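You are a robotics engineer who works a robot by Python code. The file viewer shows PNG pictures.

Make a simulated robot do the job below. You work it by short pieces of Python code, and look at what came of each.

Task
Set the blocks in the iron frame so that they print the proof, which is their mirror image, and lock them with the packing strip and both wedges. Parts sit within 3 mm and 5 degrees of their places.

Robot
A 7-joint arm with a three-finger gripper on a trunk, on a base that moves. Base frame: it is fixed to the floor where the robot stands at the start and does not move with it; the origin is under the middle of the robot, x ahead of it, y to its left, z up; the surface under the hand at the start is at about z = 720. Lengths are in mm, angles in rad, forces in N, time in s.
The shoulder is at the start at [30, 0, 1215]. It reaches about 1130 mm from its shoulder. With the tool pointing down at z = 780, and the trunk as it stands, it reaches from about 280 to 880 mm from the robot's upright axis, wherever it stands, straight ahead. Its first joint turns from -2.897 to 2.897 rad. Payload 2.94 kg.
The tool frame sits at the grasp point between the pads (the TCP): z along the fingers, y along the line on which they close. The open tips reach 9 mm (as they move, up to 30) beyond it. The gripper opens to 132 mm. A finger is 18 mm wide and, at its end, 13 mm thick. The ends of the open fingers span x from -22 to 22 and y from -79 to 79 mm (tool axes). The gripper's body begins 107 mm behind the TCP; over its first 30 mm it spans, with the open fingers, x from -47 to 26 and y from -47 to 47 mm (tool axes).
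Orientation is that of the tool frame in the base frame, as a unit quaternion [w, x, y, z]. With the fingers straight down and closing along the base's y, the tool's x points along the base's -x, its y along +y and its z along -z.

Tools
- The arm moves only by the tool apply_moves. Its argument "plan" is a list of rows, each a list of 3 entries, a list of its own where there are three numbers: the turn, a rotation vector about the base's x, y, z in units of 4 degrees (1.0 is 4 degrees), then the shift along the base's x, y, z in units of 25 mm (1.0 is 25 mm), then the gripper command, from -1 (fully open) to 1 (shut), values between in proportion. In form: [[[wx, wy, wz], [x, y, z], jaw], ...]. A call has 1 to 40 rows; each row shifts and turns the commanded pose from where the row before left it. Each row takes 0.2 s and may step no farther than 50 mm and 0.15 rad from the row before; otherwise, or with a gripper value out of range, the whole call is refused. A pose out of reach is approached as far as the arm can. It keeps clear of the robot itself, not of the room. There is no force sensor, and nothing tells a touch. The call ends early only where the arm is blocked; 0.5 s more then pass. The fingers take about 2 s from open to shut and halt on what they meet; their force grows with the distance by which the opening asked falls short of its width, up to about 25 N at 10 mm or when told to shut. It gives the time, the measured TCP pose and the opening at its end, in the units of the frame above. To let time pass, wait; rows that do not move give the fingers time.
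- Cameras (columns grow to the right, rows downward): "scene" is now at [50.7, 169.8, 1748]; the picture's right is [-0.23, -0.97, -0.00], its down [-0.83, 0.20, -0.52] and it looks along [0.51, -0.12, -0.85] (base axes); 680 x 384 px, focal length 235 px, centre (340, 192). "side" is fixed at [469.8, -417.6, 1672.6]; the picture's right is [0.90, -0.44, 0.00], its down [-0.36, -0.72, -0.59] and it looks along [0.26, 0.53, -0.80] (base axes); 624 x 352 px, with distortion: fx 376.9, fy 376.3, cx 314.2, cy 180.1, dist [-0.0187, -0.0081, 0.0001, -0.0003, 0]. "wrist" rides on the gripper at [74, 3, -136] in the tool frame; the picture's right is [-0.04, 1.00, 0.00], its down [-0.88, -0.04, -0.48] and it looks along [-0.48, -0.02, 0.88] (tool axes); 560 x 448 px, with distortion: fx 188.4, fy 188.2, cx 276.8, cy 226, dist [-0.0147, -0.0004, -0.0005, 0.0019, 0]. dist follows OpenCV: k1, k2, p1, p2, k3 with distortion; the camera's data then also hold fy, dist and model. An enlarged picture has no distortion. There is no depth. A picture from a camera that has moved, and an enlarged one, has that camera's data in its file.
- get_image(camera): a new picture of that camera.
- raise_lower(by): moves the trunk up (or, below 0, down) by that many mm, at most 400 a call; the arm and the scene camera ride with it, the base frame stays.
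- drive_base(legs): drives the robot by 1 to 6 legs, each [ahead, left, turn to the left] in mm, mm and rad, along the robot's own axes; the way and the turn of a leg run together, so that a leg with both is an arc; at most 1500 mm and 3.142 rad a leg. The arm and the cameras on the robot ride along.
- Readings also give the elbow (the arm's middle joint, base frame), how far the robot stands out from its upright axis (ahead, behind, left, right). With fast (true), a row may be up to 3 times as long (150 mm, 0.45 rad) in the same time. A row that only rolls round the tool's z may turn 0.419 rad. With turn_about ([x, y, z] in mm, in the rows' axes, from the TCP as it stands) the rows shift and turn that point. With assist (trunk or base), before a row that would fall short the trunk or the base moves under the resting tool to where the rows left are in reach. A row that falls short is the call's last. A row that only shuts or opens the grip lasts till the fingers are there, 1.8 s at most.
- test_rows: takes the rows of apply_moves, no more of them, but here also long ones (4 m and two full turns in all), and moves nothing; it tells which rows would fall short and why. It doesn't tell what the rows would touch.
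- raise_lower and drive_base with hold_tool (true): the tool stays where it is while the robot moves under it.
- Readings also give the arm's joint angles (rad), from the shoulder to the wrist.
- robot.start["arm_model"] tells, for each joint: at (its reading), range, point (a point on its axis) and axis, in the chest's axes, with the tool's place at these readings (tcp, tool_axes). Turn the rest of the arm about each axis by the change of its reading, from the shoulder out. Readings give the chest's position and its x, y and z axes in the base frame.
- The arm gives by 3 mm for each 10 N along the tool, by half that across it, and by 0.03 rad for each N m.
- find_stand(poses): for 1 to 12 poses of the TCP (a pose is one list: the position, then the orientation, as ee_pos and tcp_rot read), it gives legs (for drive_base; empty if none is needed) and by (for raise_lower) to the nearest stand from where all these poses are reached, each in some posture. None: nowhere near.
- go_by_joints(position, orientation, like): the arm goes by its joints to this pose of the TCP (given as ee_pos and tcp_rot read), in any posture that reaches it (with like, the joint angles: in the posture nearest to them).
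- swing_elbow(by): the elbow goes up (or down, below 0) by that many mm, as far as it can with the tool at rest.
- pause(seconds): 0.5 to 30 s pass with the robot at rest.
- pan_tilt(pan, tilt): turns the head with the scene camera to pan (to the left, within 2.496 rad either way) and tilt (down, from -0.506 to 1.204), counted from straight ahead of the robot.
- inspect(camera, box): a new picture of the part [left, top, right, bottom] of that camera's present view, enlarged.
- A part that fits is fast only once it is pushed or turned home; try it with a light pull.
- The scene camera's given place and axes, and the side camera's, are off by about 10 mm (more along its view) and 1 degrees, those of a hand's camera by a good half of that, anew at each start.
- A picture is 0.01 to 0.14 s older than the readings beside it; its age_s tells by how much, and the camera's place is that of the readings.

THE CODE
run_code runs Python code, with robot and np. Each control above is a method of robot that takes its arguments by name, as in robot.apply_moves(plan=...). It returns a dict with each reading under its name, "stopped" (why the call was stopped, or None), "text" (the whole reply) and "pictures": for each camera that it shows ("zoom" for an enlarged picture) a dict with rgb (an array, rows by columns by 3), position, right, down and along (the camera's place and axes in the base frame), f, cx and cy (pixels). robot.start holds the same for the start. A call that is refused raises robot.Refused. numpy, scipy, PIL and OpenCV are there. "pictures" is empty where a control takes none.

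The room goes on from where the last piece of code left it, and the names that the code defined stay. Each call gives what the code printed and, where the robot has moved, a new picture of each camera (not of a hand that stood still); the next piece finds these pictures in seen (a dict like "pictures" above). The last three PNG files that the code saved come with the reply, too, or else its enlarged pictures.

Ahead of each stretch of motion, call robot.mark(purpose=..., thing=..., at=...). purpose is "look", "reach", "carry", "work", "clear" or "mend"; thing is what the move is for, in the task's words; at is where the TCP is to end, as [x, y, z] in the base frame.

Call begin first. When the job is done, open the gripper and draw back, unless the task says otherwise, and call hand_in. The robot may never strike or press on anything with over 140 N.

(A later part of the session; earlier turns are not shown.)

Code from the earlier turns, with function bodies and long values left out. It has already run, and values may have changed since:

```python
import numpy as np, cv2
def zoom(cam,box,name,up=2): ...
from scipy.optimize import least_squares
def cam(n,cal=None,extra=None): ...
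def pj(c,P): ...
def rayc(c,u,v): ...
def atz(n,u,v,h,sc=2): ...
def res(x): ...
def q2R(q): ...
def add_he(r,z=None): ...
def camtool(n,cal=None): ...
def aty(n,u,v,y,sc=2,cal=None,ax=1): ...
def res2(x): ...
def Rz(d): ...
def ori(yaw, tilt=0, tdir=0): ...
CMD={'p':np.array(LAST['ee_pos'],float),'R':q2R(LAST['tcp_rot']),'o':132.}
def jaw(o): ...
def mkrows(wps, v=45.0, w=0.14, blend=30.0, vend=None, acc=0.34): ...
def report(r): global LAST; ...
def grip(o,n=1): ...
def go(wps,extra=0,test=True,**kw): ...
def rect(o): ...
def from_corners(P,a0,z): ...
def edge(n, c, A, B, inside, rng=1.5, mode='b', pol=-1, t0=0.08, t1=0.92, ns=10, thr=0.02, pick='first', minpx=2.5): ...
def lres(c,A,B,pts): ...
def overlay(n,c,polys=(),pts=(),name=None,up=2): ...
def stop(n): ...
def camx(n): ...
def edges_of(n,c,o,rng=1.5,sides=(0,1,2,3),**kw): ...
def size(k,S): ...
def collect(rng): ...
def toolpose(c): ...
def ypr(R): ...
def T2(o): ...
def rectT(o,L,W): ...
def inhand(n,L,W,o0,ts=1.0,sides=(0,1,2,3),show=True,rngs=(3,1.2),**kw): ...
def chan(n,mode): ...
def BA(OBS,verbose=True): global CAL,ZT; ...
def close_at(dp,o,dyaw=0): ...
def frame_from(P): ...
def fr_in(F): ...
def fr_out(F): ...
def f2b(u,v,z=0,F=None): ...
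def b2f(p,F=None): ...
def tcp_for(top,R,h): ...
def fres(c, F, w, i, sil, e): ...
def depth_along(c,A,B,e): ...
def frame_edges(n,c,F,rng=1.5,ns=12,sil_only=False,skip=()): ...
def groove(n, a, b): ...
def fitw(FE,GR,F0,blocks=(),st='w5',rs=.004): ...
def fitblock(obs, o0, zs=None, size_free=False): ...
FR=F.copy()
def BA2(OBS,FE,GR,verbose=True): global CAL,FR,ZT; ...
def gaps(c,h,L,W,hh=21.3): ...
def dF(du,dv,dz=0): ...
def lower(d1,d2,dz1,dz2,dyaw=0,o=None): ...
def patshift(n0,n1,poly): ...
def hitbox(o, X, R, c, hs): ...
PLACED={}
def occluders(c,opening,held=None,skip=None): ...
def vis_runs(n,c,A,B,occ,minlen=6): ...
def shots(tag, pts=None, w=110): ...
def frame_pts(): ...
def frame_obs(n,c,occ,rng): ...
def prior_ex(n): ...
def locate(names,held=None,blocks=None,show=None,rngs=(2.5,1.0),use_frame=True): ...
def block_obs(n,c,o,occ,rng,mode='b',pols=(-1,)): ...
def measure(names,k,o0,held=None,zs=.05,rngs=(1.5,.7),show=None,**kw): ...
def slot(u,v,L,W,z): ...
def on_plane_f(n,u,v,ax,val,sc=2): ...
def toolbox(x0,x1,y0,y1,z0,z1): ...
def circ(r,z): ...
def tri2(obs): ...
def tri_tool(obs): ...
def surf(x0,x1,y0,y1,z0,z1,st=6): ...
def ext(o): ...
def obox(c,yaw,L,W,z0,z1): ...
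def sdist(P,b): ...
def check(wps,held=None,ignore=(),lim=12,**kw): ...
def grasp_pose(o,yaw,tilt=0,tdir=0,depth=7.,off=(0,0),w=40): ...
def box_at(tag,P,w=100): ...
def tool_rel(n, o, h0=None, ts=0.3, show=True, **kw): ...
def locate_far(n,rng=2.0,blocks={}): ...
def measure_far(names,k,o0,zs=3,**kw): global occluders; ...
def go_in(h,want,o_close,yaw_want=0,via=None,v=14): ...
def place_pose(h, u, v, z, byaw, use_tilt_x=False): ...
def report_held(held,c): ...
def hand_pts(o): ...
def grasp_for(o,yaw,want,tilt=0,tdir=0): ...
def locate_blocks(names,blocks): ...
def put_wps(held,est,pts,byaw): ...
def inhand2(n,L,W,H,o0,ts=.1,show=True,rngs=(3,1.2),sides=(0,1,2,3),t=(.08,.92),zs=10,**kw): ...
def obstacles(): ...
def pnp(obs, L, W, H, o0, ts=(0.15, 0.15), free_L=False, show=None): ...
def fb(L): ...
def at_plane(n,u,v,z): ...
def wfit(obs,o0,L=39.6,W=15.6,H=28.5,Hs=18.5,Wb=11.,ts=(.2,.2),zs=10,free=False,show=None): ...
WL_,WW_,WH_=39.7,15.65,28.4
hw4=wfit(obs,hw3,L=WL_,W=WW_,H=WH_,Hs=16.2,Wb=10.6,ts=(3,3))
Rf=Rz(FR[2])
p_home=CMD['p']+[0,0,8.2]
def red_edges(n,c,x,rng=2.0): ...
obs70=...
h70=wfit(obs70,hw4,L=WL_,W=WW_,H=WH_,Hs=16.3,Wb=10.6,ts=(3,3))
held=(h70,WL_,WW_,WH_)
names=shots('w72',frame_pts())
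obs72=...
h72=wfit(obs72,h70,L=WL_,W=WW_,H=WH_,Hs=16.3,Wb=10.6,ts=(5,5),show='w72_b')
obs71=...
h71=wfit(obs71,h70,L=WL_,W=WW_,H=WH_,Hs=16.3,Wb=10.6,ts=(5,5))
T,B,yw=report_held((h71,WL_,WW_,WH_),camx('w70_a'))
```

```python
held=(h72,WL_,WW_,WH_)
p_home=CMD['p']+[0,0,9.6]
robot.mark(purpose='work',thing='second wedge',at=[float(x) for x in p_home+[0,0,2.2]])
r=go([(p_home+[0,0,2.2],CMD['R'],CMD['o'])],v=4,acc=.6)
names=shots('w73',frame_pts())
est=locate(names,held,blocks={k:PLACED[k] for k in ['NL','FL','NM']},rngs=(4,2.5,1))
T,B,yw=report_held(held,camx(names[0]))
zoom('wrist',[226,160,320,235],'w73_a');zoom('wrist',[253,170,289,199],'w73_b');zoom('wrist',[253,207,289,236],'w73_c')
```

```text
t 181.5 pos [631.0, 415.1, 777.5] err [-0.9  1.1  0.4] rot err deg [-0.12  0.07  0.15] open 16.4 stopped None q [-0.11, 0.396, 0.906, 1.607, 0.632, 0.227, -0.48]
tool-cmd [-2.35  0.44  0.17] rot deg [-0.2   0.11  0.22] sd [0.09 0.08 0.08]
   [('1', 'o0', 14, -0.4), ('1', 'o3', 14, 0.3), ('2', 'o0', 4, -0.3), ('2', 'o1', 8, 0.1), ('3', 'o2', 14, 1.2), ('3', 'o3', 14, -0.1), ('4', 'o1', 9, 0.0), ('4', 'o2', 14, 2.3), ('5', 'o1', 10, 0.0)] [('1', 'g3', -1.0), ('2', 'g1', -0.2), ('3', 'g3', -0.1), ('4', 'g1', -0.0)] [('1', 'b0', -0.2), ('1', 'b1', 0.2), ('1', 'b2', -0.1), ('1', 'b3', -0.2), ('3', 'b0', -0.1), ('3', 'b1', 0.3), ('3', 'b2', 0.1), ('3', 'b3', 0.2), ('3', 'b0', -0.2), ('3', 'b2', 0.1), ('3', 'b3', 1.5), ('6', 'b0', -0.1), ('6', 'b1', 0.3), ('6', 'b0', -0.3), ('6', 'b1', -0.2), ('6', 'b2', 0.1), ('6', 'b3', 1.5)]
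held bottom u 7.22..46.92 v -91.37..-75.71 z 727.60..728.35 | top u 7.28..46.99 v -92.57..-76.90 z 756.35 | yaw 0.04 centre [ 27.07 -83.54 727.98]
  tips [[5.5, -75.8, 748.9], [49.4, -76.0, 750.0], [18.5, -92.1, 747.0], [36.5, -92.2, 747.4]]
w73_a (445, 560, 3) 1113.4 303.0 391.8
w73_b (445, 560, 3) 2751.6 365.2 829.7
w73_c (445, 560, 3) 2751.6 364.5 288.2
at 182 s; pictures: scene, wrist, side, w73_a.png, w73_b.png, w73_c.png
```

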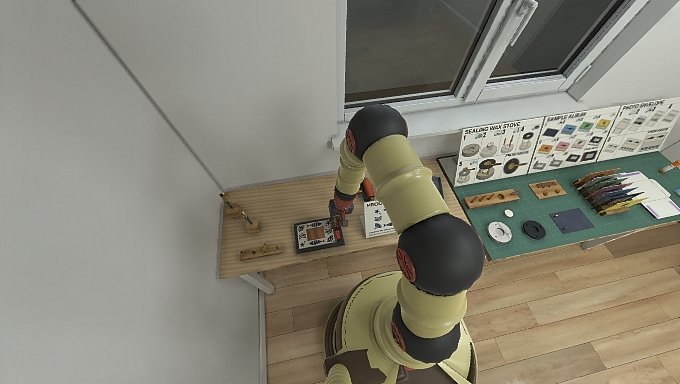

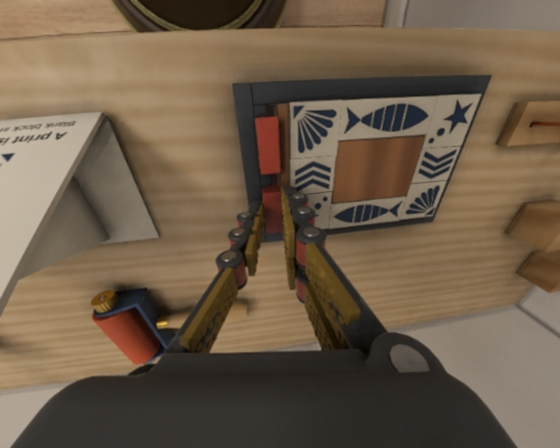

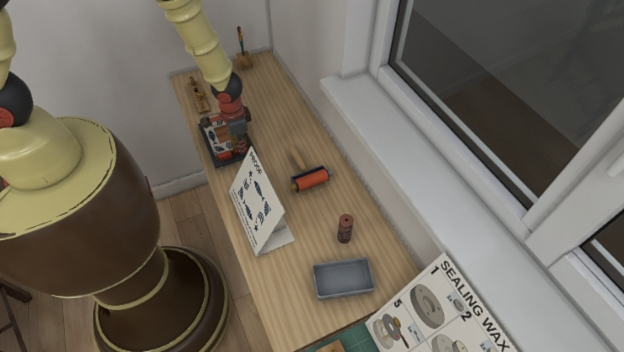

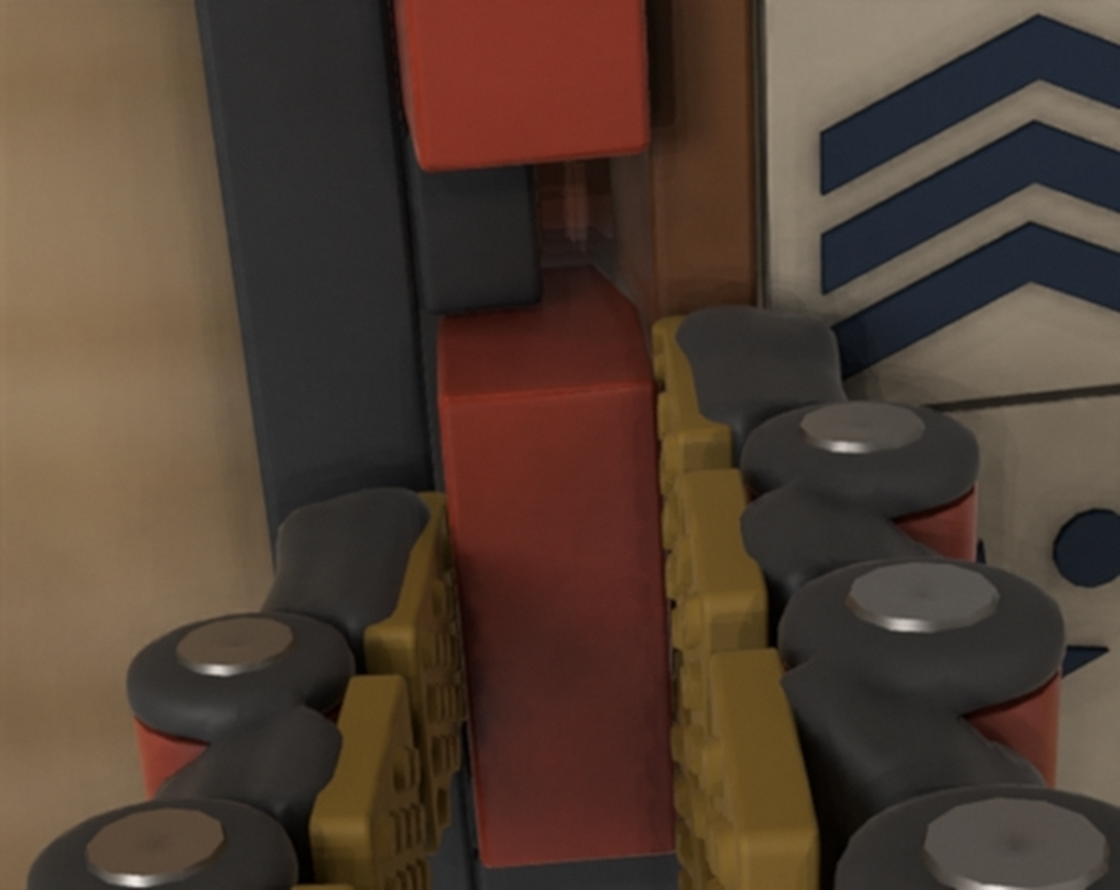

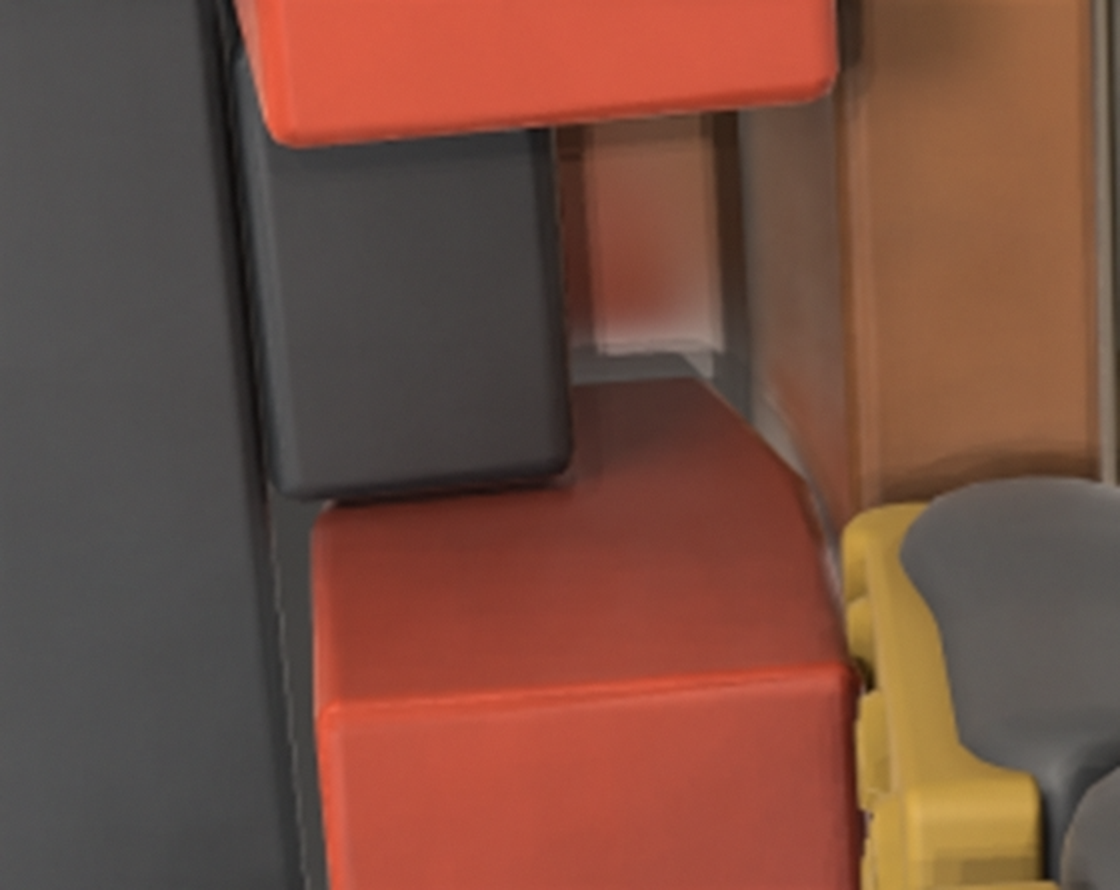

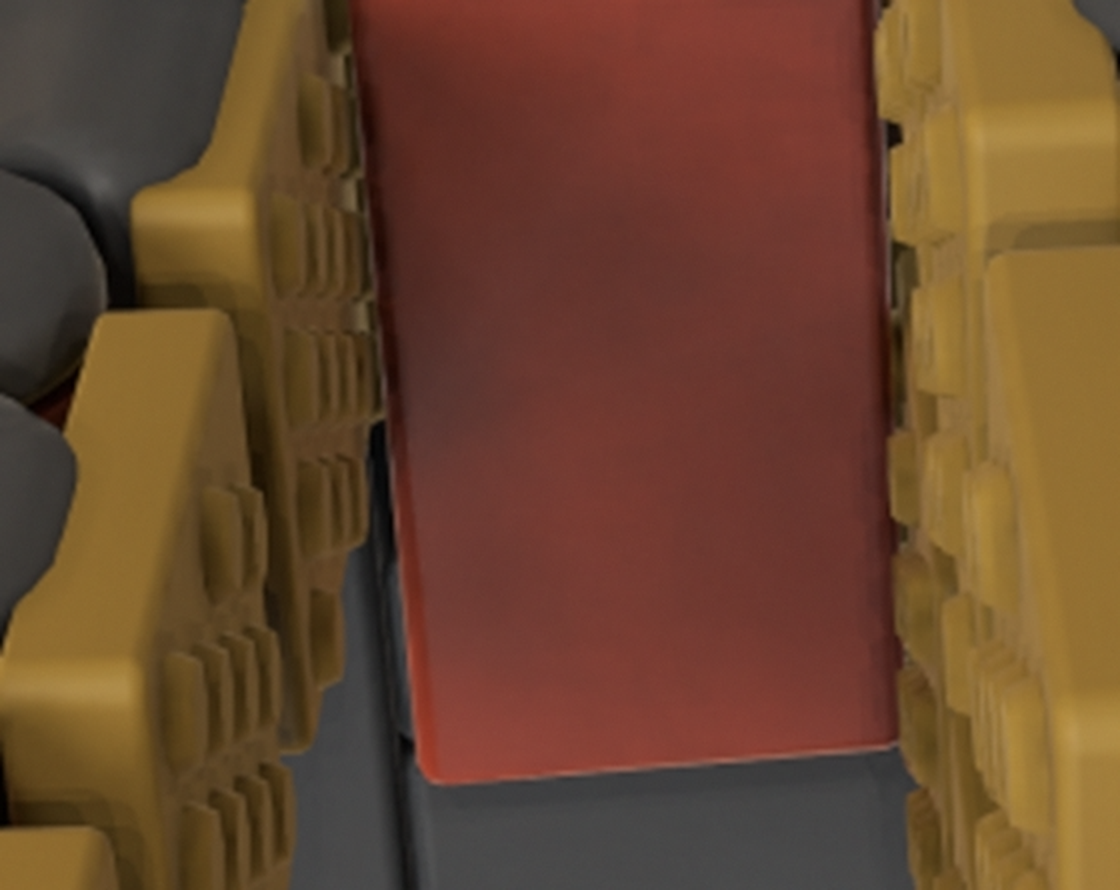

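```python
robot.mark(purpose='mend',thing='second wedge',at=[float(x) for x in CMD['p']+[0,4,12]])
rows=[[[0,0,0],[0,0,-1.6/25],jaw(CMD['o'])],[[0,0,0],[0,0,0],jaw(CMD['o'])],[[0,0,0],[0,0,0],jaw(25)]]
r=robot.apply_moves(plan=rows);CMD['p']=CMD['p']+[0,0,-1.6];CMD['o']=25;report(r)
zoom('wrist',[226,160,320,235],'w74_a')
dp=np.array([-2.0,0.4,0.2])
Ru=ori(FR[2])
def tip_pose(u,v,z): return f2b(u,v,z)-Ru@np.array([0,0,30.2])-dp
W=[(CMD['p']+[0,0.5,7],CMD['R'],25),(tip_pose(27.9,-84.5,762),Ru,25)]
print([(w[0]-CMD['p']).round(2) for w in W])
r=go(W,v=5,w=.04,blend=3,acc=.5)
names=shots('w75',frame_pts())
est=locate(names,None,blocks={k:PLACED[k] for k in ['NL','FL','NM']},rngs=(4,2.5,1))
zoom('wrist',[226,160,320,235],'w75_a');zoom('wrist',[226,105,320,180],'w75_b')
```

```text
t 182.6 pos [630.4, 414.0, 776.1] err [-1.5 -0.   0.6] rot err deg [-0.24  0.07  0.15] open 24.3 stopped None q [-0.11, 0.403, 0.899, 1.606, 0.627, 0.229, -0.475]
w74_a (445, 560, 3) 1113.4 303.0 391.8
[array([0. , 0.5, 7. ]), array([ 0.93,  3.51, 16.48])]
t 184.3 pos [630.1, 417.7, 792.3] err [-2.7  0.2  0.3] rot err deg [-0.   -0.11 -0.16] open 24.3 stopped None q [-0.194, 0.569, 0.597, 1.78, -0.002, 0.188, 0.222]
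tool-cmd [-2.15  0.19 -0.75] rot deg [-0.06  0.04 -0.2 ] sd [0.11 0.08 0.07]
   [('1', 'o0', 7, -0.4), ('1', 'o1', 10, 0.0), ('2', 'o0', 14, -0.6), ('2', 'o3', 14, -0.1), ('3', 'o2', 14, 1.0), ('3', 'o3', 14, -0.1), ('4', 'o1', 9, -0.1), ('4', 'o2', 14, 2.2), ('5', 'o2', 4, 1.7), ('6', 'o0', 14, -0.3), ('6', 'o3', 4, 0.2)] [('1', 'g1', -0.4), ('2', 'g3', -0.2), ('3', 'g3', 0.8), ('4', 'g1', -0.1), ('6', 'g3', -0.5)] [('2', 'b0', -0.2), ('2', 'b1', 1.0), ('2', 'b2', 0.0), ('2', 'b3', -1.1), ('3', 'b0', -0.2), ('3', 'b1', 0.5), ('3', 'b2', 0.3), ('3', 'b3', 0.3), ('3', 'b2', 0.3), ('3', 'b3', 1.7), ('4', 'b1', -0.3), ('5', 'b0', -0.3), ('5', 'b1', 0.2), ('5', 'b0', -0.2), ('5', 'b1', -0.3), ('5', 'b2', 0.3), ('5', 'b3', 1.6), ('6', 'b0', -0.5), ('6', 'b1', 1.1)]
w75_a (445, 560, 3) 1113.4 303.0 391.8
w75_b (445, 560, 3) 1105.7 303.7 715.9
at 184 s; pictures: scene, wrist, side, w74_a.png, w75_a.png, w75_b.png
```

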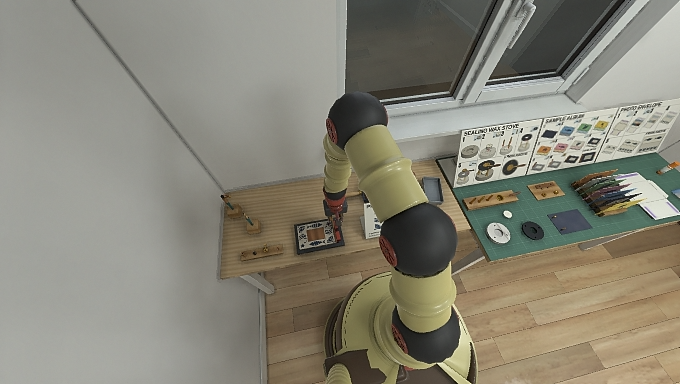

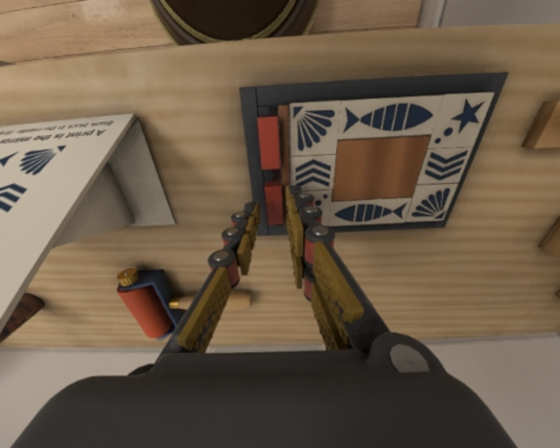

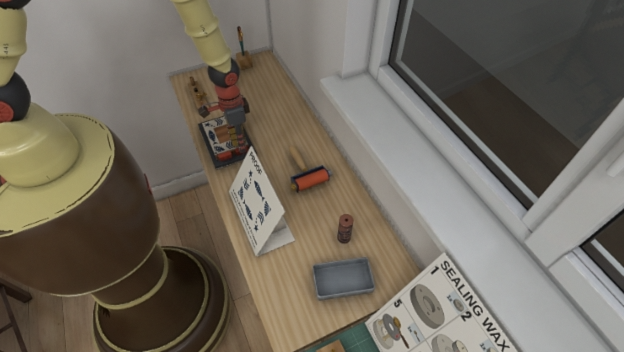

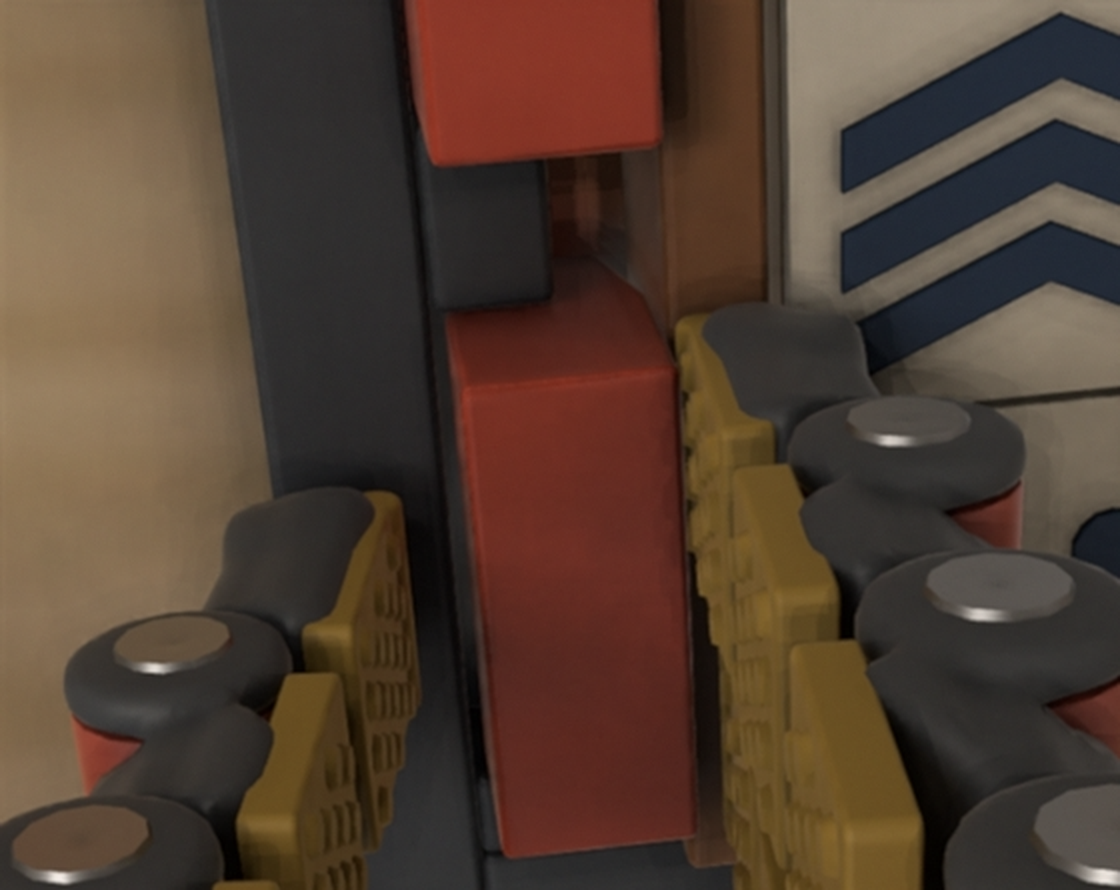

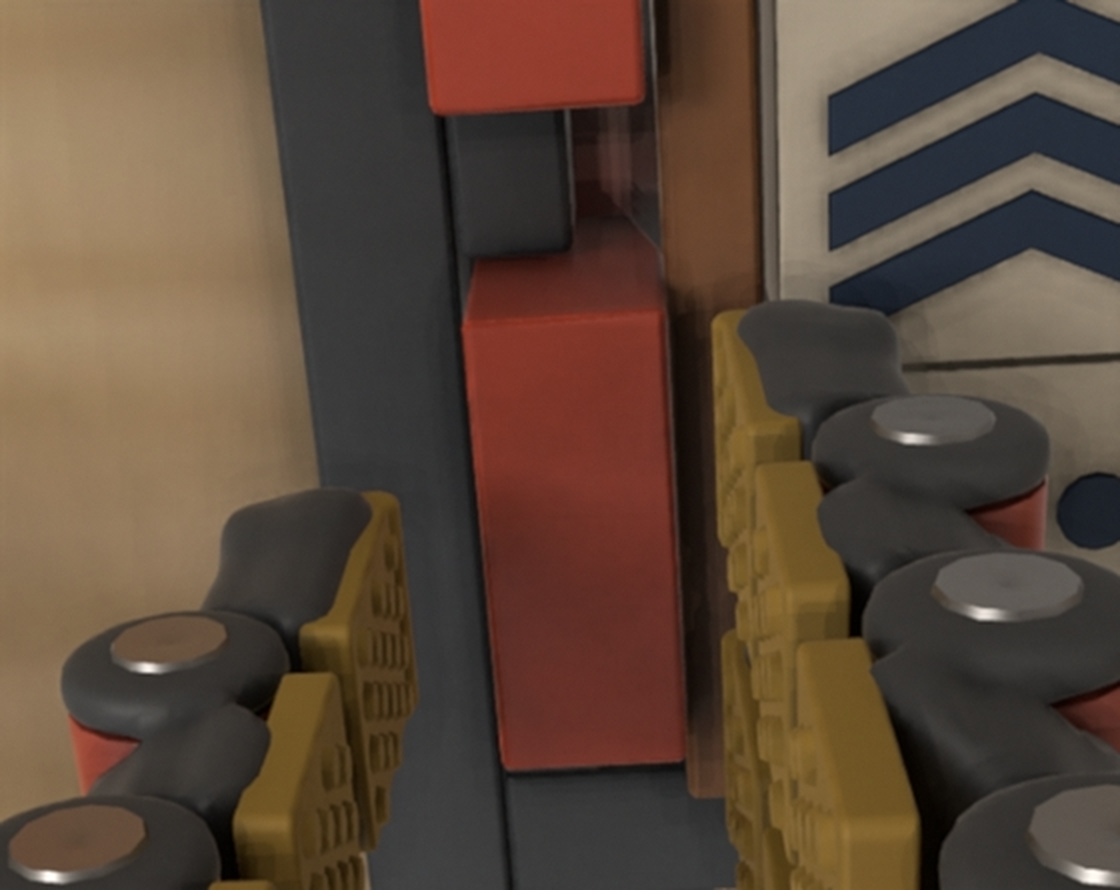

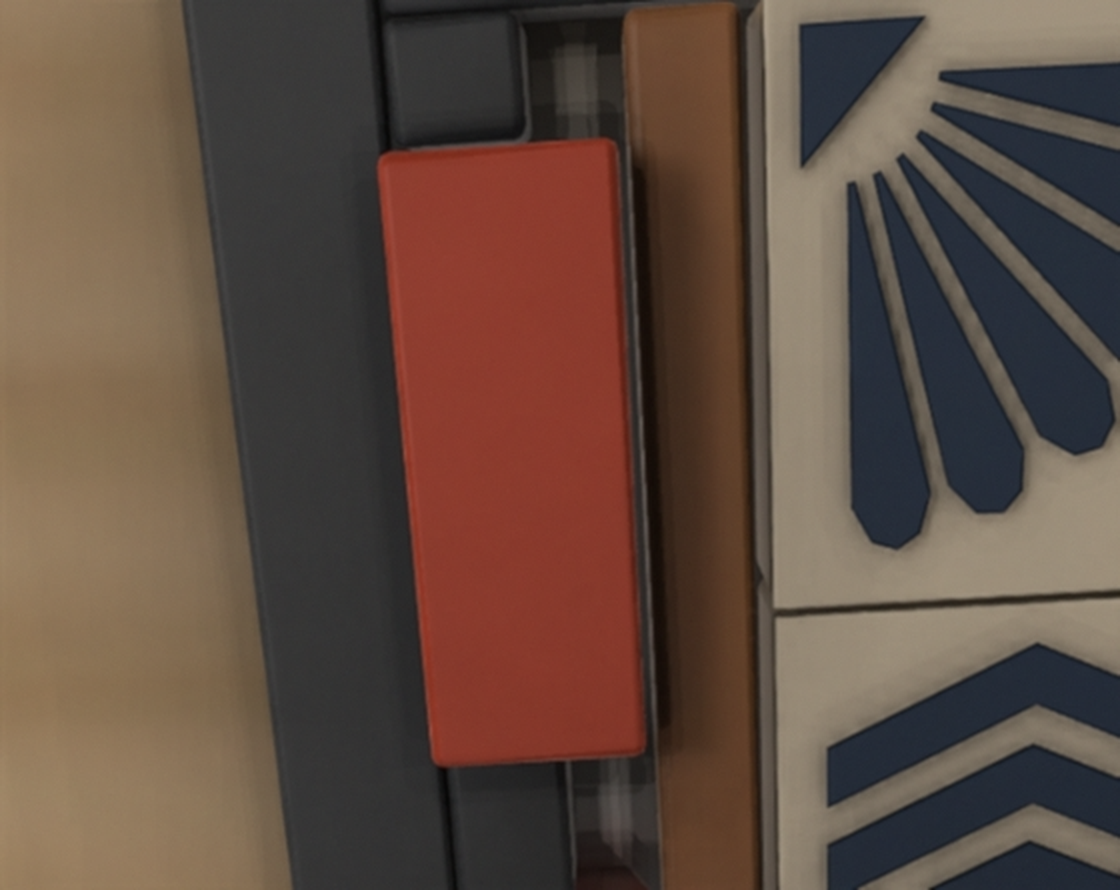

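```python
def wtri(obs,x0,L=39.7,W=15.65,fixdims=True):
    def pt(x,k): return f2b(x[0],x[1],x[2])+Rz(FR[2]+x[3])@np.array([k[0]*x[4]/2,k[1]*x[5]/2,0])
    def f(x): return np.concatenate([(pj(camx(n),pt(x,k))-[u/2,v/2])/.7 for n,u,v,k in obs]+[(x[4:]-[L,W])/(.01 if fixdims else 1)])
    s=least_squares(f,np.r_[x0,L,W]);J=s.jac
    print(s.x.round(2),'sd z',np.sqrt(np.linalg.inv(J.T@J)[2,2]).round(2),'res',s.fun[:-2].round(1));return s.x
o1=[('w75_b',377,153,(-1,-1)),('w75_b',617,137,(-1,1)),('w75_b',433,769,(1,-1)),('w75_b',647,756,(1,1))]
o2=[('w75_a',462,320,(-1,-1)),('w75_a',665,309,(-1,1)),('w75_a',503,772,(1,-1)),('w75_a',686,762,(1,1))]
o1a=[('w75_a',432,116,(1,-1)),('w75_a',645,103,(1,1))]
x1=wtri(o1+o1a,[-27.9,-84.4,753.5,0]);x2=wtri(o2,[27.9,-84,753.5,0])
o1b=[('w71_d',222,107,(-1,-1)),('w71_d',526,88,(-1,1)),('w71_d',297,878,(1,-1)),('w71_d',560,852,(1,1))]
wtri(o1+o1a+o1b,[-27.9,-84.4,753.5,0],fixdims=False)
for k in PLACED:
    if k in('strip','w1'): continue
    try: measure(names+['w75_a','w75_b'],k,PLACED[k],None,rngs=(2,1,.7),zs=.01)
    except Exception as e: print(k,'err',e)
for n,u,v in [('w75_b',623,8),('w75_b',737,1),('w75_a',690,799)]: print(b2f(at_plane(n,u,v,745.8)).round(2))
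```

```text
[-28.23 -84.36 755.28   0.08  39.7   15.65] sd z 0.3 res [ 0.5 -0.4 -0.7 -0.3  1.4 -0.1 -1.   0.4  0.3  0.  -0.4  0.5]
[ 26.95 -83.44 755.3    0.13  39.7   15.65] sd z 0.48 res [ 0.   0.1 -0.1 -0.2  0.2 -0.3 -0.1  0.4]
[-28.16 -84.4  754.08   0.09  39.87  15.91] sd z 0.41 res [-0.1 -0.2  0.2 -0.2  0.8 -1.1 -0.2 -0.6 -0.3 -0.9  0.4 -0.5 -0.1  0.2 -0.4  0.1 -0.2  0.5  0.2  2.1]
NL [569.88 576.76  -1.4   39.52  39.52 747.  ] u -56.47..-16.90 v 53.08..92.65 yaw -0.07 [('2', 0, 4, -0.4), ('3', 0, 11, 0.1), ('3', 1, 8, 0.2), ('3', 2, 11, -0.0), ('3', 3, 11, 0.5), ('5', 0, 4, -0.1), ('5', 1, 7, -0.0)]
ML [605.85 575.81  -1.28  31.57  39.52 747.  ] u -16.51..15.10 v 52.97..92.52 yaw 0.05 [('2', 0, 11, 0.2), ('2', 1, 9, -0.2), ('2', 2, 4, 0.2), ('2', 3, 9, -0.1), ('3', 2, 10, -0.1), ('5', 1, 4, -0.1), ('5', 2, 4, -0.2)]
FL [642.24 574.86  -1.59  39.52  39.52 747.01] u 15.85..55.55 v 52.79..92.49 yaw -0.27 [('2', 0, 11, -0.0), ('2', 1, 11, -0.1), ('2', 2, 11, -0.2), ('2', 3, 11, -0.0), ('6', 0, 11, -0.3), ('6', 1, 4, 0.1)]
FM [647.51 514.54  -1.33  27.55  79.47 747.  ] u 28.59..56.14 v -27.27..52.19 yaw -0.00 [('1', 0, 4, -0.1), ('1', 1, 4, 0.9), ('1', 2, 4, -0.2), ('2', 0, 5, -0.0), ('2', 2, 7, -0.3), ('2', 3, 7, -0.0), ('6', 0, 12, -0.4), ('6', 3, 4, -0.2)]
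MM [606.38 514.74  -1.39  55.5   79.47 745.7 ] u -26.56..29.03 v -28.06..51.46 yaw -0.06 [('5', 2, 10, -0.2)]
NM [562.86 517.32  -1.34  27.55  79.47 746.99] u -56.11..-28.55 v -26.46..53.01 yaw -0.01 [('3', 2, 4, -0.2), ('3', 3, 7, 1.4), ('4', 1, 7, -0.1), ('5', 0, 12, 0.0), ('5', 1, 7, -0.1), ('5', 2, 12, -0.0), ('5', 3, 4, 1.4)]
NR [567.14 457.42  -1.44  39.52  39.52 747.  ] u -56.46..-16.86 v -66.31..-26.71 yaw -0.11 [('1', 0, 11, -0.5), ('4', 1, 8, 0.1), ('4', 2, 11, -0.3), ('4', 3, 9, 0.6), ('5', 2, 4, -0.1), ('5', 3, 11, 0.5), ('b', 0, 7, -0.0), ('b', 1, 11, 0.1)]
MR [603.31 456.62  -1.49  31.57  39.52 747.  ] u -16.33..15.36 v -66.27..-26.66 yaw -0.17 [('1', 0, 4, 0.1), ('1', 1, 7, -0.1), ('1', 2, 11, 0.1), ('1', 3, 9, 0.2), ('a', 1, 6, 0.2), ('b', 1, 5, -0.2), ('b', 2, 7, -0.4)]
FR [639.46 454.95  -1.87  39.52  39.52 747.  ] u 15.75..55.64 v -67.25..-27.36 yaw -0.54 [('1', 2, 4, -0.2), ('1', 3, 6, -0.2)]
[-55.78 -75.66 745.8 ]
[-55.75 -67.97 745.8 ]
[ 55.72 -75.26 745.8 ]
at 184 s; pictures: none, as the robot has not moved
```

```python
p,R=est;tip=b2f(p+R@[0,0,30.2]);print(tip.round(2))
d=Rf@np.array([27.0-tip[0],-83.6-tip[1],0])
p1=CMD['p']+d
pc=p1+[0,0,754.0-tip[2]-0.5]
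robot.mark(purpose='work',thing='second wedge',at=[float(x) for x in pc])
rows=[[[0,0,0],(d/25).tolist(),jaw(3)],[[0,0,0],[0,0,0],jaw(3)]]
r=robot.apply_moves(plan=rows);CMD['p']=p1;CMD['o']=3;report(r)
r=go([(pc-[0,0,14],CMD['R'],3)],v=4,acc=.5,extra=2)
names=shots('w76',frame_pts())
est=locate(names,None,blocks={k:PLACED[k] for k in ['NL','FL','NM']},rngs=(4,2.5,1))
p,R=est;print('tip',b2f(p+R@[0,0,30.2]).round(2))
zoom('wrist',[226,160,320,235],'w76_a')
```

```text
[ 27.74 -84.75 761.05]
t 185.2 pos [630.2, 418.7, 789.9] err [-1.9 -0.  -2.1] rot err deg [-0.12 -0.11 -0.16] open 3.2 stopped None q [-0.197, 0.569, 0.599, 1.78, -0.005, 0.188, 0.23]
t 187.1 pos [631.2, 417.6, 783.1] err [-0.9 -1.1 12.6] rot err deg [-0.46  0.12  0.07] open 2.7 stopped None q [-0.201, 0.599, 0.599, 1.752, -0.044, 0.194, 0.267]
tool-cmd [-1.56  0.01 12.62] rot deg [-0.5   0.21  0.05] sd [0.1  0.09 0.07]
   [('1', 'o1', 11, 0.1), ('2', 'o0', 14, -0.7), ('2', 'o3', 14, -0.1), ('3', 'o1', 9, -0.1), ('3', 'o2', 14, 2.5), ('4', 'o2', 12, 1.2), ('4', 'o3', 14, 0.1), ('6', 'o0', 14, -0.3), ('6', 'o3', 4, 0.1), ('7', 'o1', 13, 0.0), ('8', 'o3', 14, -0.1)] [('2', 'g3', -0.1), ('3', 'g1', 0.0), ('4', 'g3', 0.7), ('6', 'g3', -0.2)] [('2', 'b0', -0.1), ('2', 'b1', 0.9), ('2', 'b2', 0.0), ('2', 'b3', -1.0), ('3', 'b1', -0.4), ('4', 'b0', -0.1), ('4', 'b1', 0.4), ('4', 'b2', 0.2), ('4', 'b3', 0.3), ('4', 'b3', 1.7), ('5', 'b1', 0.2), ('5', 'b0', -0.1), ('5', 'b1', -0.3), ('5', 'b2', 0.1), ('5', 'b3', 1.7), ('6', 'b0', -0.5), ('8', 'b0', -0.5), ('8', 'b3', 0.2), ('8', 'b2', 0.1), ('8', 'b3', -1.0)]
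tip [ 27.5  -84.   752.87]
w76_a (445, 560, 3) 1113.4 303.0 391.8
at 187 s; pictures: scene, wrist, side, w76_a.png
```

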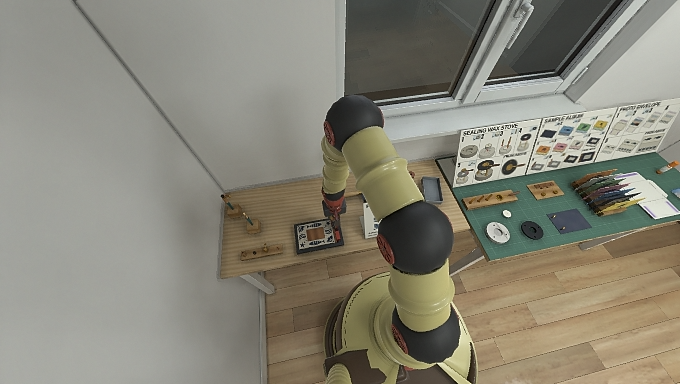

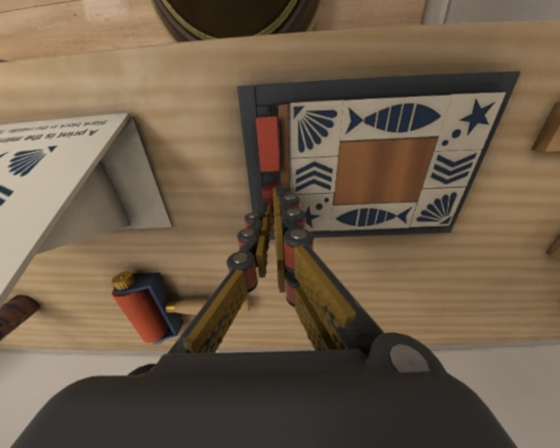

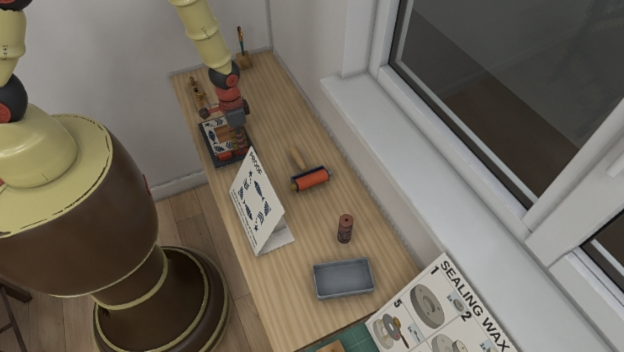

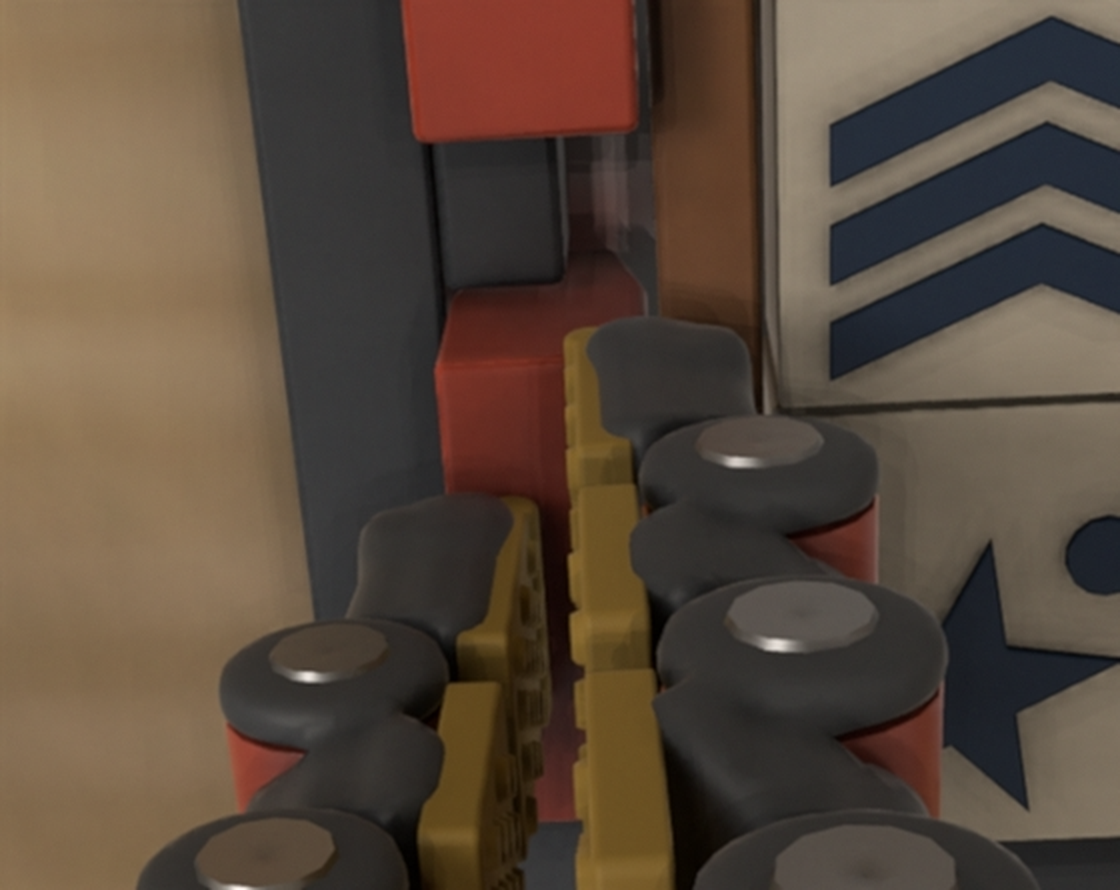

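```python
print(b2f(at_plane('w76_a',436,367,754.5)).round(2),b2f(at_plane('w75_a',462,320,754.5)).round(2))
p_up=CMD['p']+[0,0,12.6+6]
robot.mark(purpose='clear',thing='second wedge',at=[float(x) for x in p_up])
rows,poses=mkrows([(p_up,CMD['R'],3)],v=7,acc=.6)
rows+=[[[0,0,0],[0,0,0],jaw(25)]]
r=robot.apply_moves(plan=rows);CMD['p']=p_up;CMD['o']=25;report(r)
names=shots('w77',frame_pts())
est=locate(names,None,blocks={k:PLACED[k] for k in ['NL','FL','NM']},rngs=(4,2.5,1))
p,R=est;print('tip',b2f(p+R@[0,0,30.2]).round(2))
zoom('wrist',[226,160,320,235],'w77_a');zoom('wrist',[226,105,320,180],'w77_b')
```

```text
[  8.17 -92.26 754.5 ] [  7.35 -91.38 754.5 ]
t 188.8 pos [630.5, 419.2, 789.1] err [-1.6  0.5  0. ] rot err deg [ 0.    0.11 -0.05] open 25.3 stopped None q [-0.195, 0.574, 0.6, 1.773, 0.007, 0.19, 0.211]
tool-cmd [-1.93  0.71  0.1 ] rot deg [0.02 0.21 0.05] sd [0.1  0.08 0.07]
   [('1', 'o0', 7, -0.3), ('1', 'o1', 10, 0.0), ('2', 'o0', 14, -0.6), ('2', 'o3', 14, -0.1), ('3', 'o2', 11, 1.1), ('3', 'o3', 14, -0.1), ('4', 'o1', 9, -0.0), ('4', 'o2', 14, 2.0), ('5', 'o2', 4, 1.7), ('6', 'o0', 14, -0.2), ('6', 'o3', 4, 0.1)] [('1', 'g1', -0.4), ('2', 'g3', -0.3), ('3', 'g3', 0.8), ('4', 'g1', -0.1), ('6', 'g3', -0.5)] [('2', 'b0', -0.2), ('2', 'b1', 1.1), ('2', 'b2', -0.0), ('2', 'b3', -1.2), ('3', 'b0', -0.1), ('3', 'b1', 0.5), ('3', 'b2', 0.2), ('3', 'b3', 0.3), ('3', 'b2', 0.3), ('3', 'b3', 1.6), ('4', 'b1', -0.3), ('5', 'b0', -0.2), ('5', 'b1', 0.2), ('5', 'b0', -0.3), ('5', 'b1', -0.3), ('5', 'b2', 0.3), ('5', 'b3', 1.7), ('6', 'b0', -0.5), ('6', 'b1', 1.2)]
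tip [ 27.11 -83.04 758.95]
w77_a (445, 560, 3) 1113.4 303.0 391.8
w77_b (445, 560, 3) 1105.7 303.7 715.9
at 189 s; pictures: scene, wrist, side, w77_a.png, w77_b.png
```

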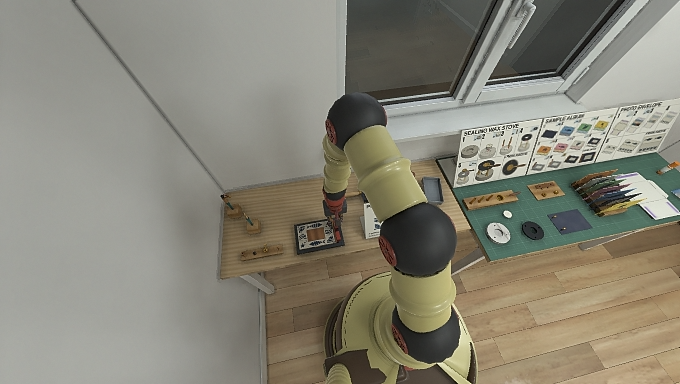

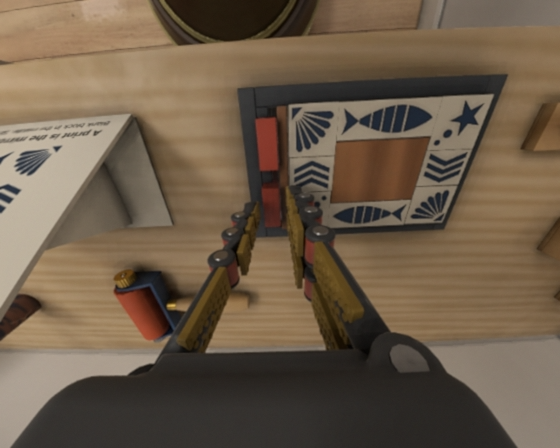

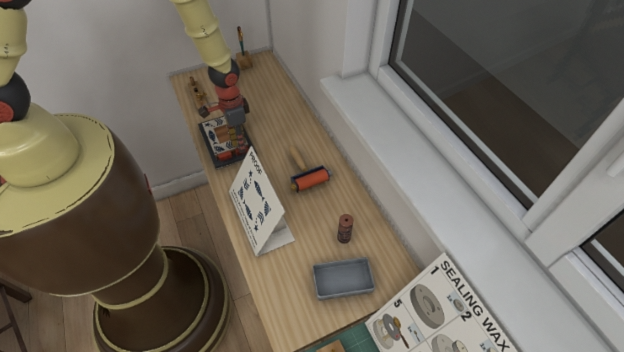

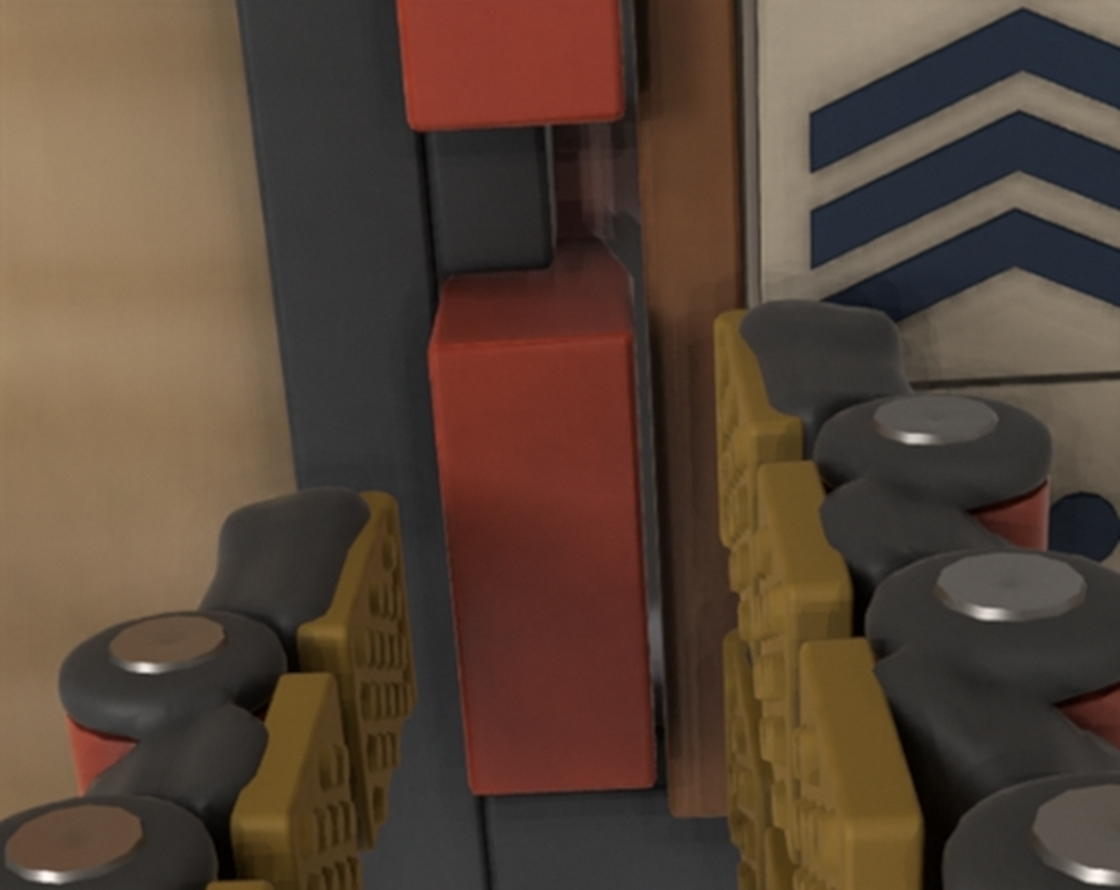

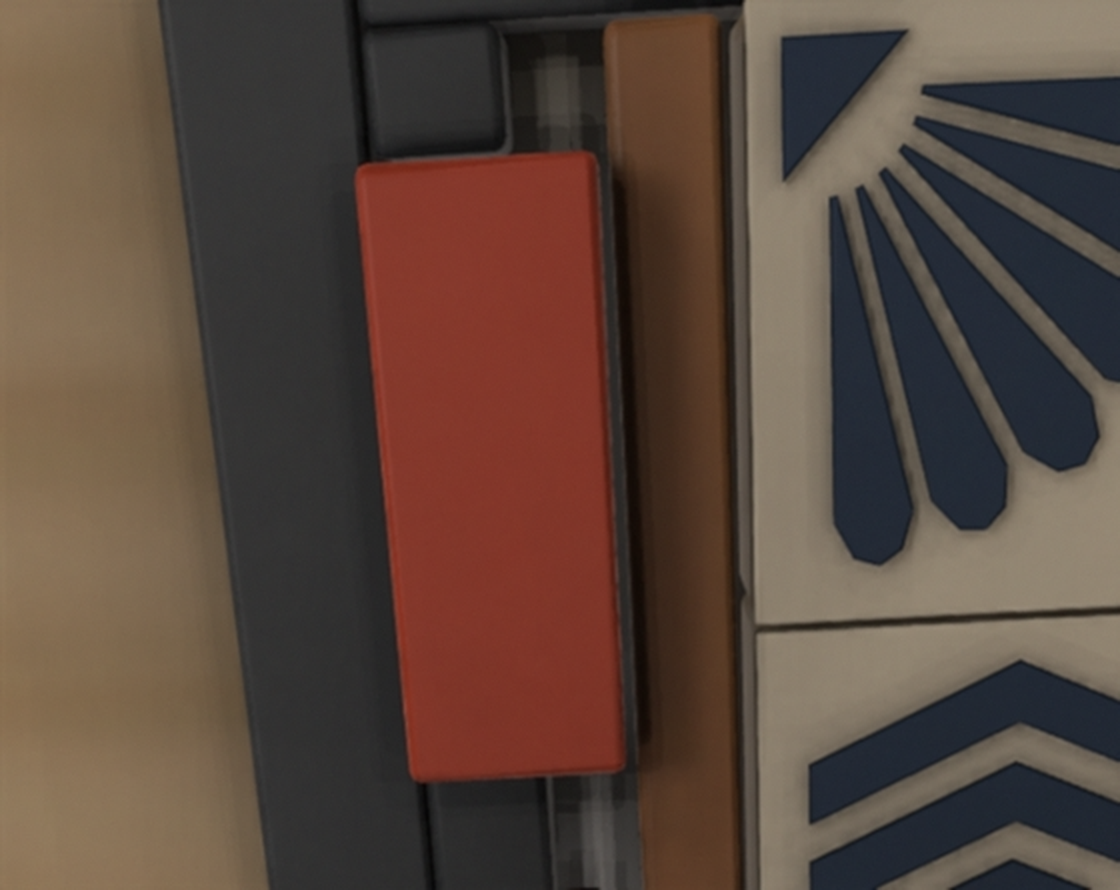

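```python
o1=[('w77_b',355,165,(-1,-1)),('w77_b',596,149,(-1,1)),('w77_b',411,784,(1,-1)),('w77_b',626,771,(1,1))]
o2=[('w77_a',428,344,(-1,-1)),('w77_a',633,333,(-1,1)),('w77_a',471,797,(1,-1)),('w77_a',656,787,(1,1))]
x1=wtri(o1,[-27.9,-84.4,753.5,0]);x2=wtri(o2,[27.9,-84,753.5,0])
p,R=est;tip=b2f(p+R@[0,0,30.2])
d=Rf@np.array([27.9-tip[0],-84.4-tip[1]+0.4,749.2-tip[2]-0.3]);print(d)
robot.mark(purpose='reach',thing='second wedge',at=[float(x) for x in CMD['p']+d])
rows,poses=mkrows([(CMD['p']+d*[1,1,.3],CMD['R'],25),(CMD['p']+d,CMD['R'],25)],v=4,acc=.6,blend=2)
rows+=[[[0,0,0],[0,0,0],jaw(25)],[[0,0,0],[0,0,0],jaw(8)]]
r=robot.apply_moves(plan=rows);CMD['p']=CMD['p']+d;CMD['o']=8;report(r)
names=shots('w78',frame_pts())
est=locate(names,None,blocks={k:PLACED[k] for k in ['NL','FL','NM']},rngs=(4,2.5,1))
p,R=est;print('tip',b2f(p+R@[0,0,30.2]).round(2))
zoom('wrist',[226,160,320,235],'w78_a')
robot.mark(purpose='work',thing='second wedge',at=[float(x) for x in CMD['p']+[0,0,3]])
r=go([(CMD['p']+[0,0,3.0],CMD['R'],8)],v=2,acc=1)
names=shots('w79',frame_pts())
est=locate(names,None,blocks={k:PLACED[k] for k in ['NL','FL','NM']},rngs=(4,2.5,1))
p,R=est;print('tip',b2f(p+R@[0,0,30.2]).round(2))
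zoom('wrist',[226,160,320,235],'w79_a')
```

```text
[-28.22 -84.37 754.97   0.06  39.7   15.65] sd z 0.36 res [ 0.2 -0.8 -0.6  0.3  1.3 -0.3 -0.8  0.9]
[ 27.4  -84.35 755.35   0.21  39.7   15.65] sd z 0.47 res [ 0.2 -0.2 -0.3 -0.1  0.5 -0.3 -0.3  0.6]
[  0.7658841   -0.9806485  -10.04687255]
t 191.2 pos [630.8, 417.8, 778.9] err [-2.1  0.1 -0.1] rot err deg [ 0.    0.23 -0.05] open 16.0 stopped None q [-0.194, 0.597, 0.606, 1.758, -0.002, 0.18, 0.218]
tool-cmd [-1.97  0.29 -0.42] rot deg [-0.07  0.3   0.07] sd [0.09 0.14 0.11]
   [('1', 'o0', 4, -0.7), ('1', 'o1', 8, 0.1), ('2', 'o0', 14, -0.7), ('2', 'o3', 14, -0.1), ('3', 'o1', 9, -0.1), ('3', 'o2', 14, 2.4), ('4', 'o2', 13, 1.1), ('4', 'o3', 14, -0.1), ('5', 'o2', 4, 1.9), ('6', 'o0', 14, -0.4), ('6', 'o3', 4, 0.0), ('7', 'o1', 10, 0.0), ('8', 'o3', 14, -0.1)] [('1', 'g1', -0.5), ('2', 'g3', -0.1), ('3', 'g1', -0.1), ('4', 'g3', 0.9), ('6', 'g3', -0.2)] [('2', 'b0', -0.1), ('2', 'b1', 0.9), ('2', 'b2', 0.0), ('2', 'b3', -1.0), ('4', 'b0', -0.2), ('4', 'b1', 0.3), ('4', 'b2', 0.3), ('4', 'b3', 0.5), ('4', 'b3', 1.9), ('5', 'b0', -0.2), ('5', 'b1', -0.5), ('5', 'b2', 0.3), ('6', 'b0', -0.4), ('6', 'b1', 0.9), ('8', 'b0', -0.4), ('8', 'b3', 0.3), ('8', 'b2', -0.0), ('8', 'b3', -0.9)]
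tip [ 27.82 -84.46 748.39]
w78_a (445, 560, 3) 1113.4 303.0 391.8
t 192.2 pos [630.3, 417.7, 780.6] err [-2.6 -0.  -1.4] rot err deg [ 0.    0.23 -0.05] open 16.0 stopped None q [-0.194, 0.59, 0.604, 1.761, -0.002, 0.185, 0.218]
tool-cmd [-2.55  0.4   0.48] rot deg [-0.09  0.3   0.07] sd [0.1  0.1  0.08]
   [('1', 'o0', 4, -0.5), ('1', 'o1', 9, 0.0), ('2', 'o0', 14, -0.7), ('2', 'o3', 14, -0.0), ('3', 'o1', 9, -0.1), ('3', 'o2', 14, 2.2), ('4', 'o2', 14, 1.0), ('4', 'o3', 14, -0.1), ('5', 'o2', 5, 1.8), ('6', 'o0', 14, -0.3), ('6', 'o3', 4, 0.1), ('7', 'o1', 10, -0.0), ('8', 'o3', 14, -0.1)] [('1', 'g1', -0.4), ('2', 'g3', -0.2), ('3', 'g1', -0.1), ('4', 'g3', 0.8), ('6', 'g3', -0.4)] [('2', 'b0', -0.1), ('2', 'b1', 1.0), ('2', 'b2', 0.0), ('2', 'b3', -1.1), ('4', 'b0', -0.2), ('4', 'b1', 0.3), ('4', 'b2', 0.3), ('4', 'b3', 0.5), ('4', 'b3', 1.9), ('5', 'b1', -0.1), ('5', 'b0', -0.2), ('5', 'b1', -0.4), ('5', 'b2', 0.3), ('6', 'b0', -0.5), ('8', 'b0', -0.4), ('8', 'b3', 0.2), ('8', 'b2', -0.0), ('8', 'b3', -1.0)]
tip [ 27.24 -84.37 752.29]
w79_a (445, 560, 3) 1113.4 303.0 391.8
at 192 s; pictures: scene, wrist, side, w78_a.png, w79_a.png
```

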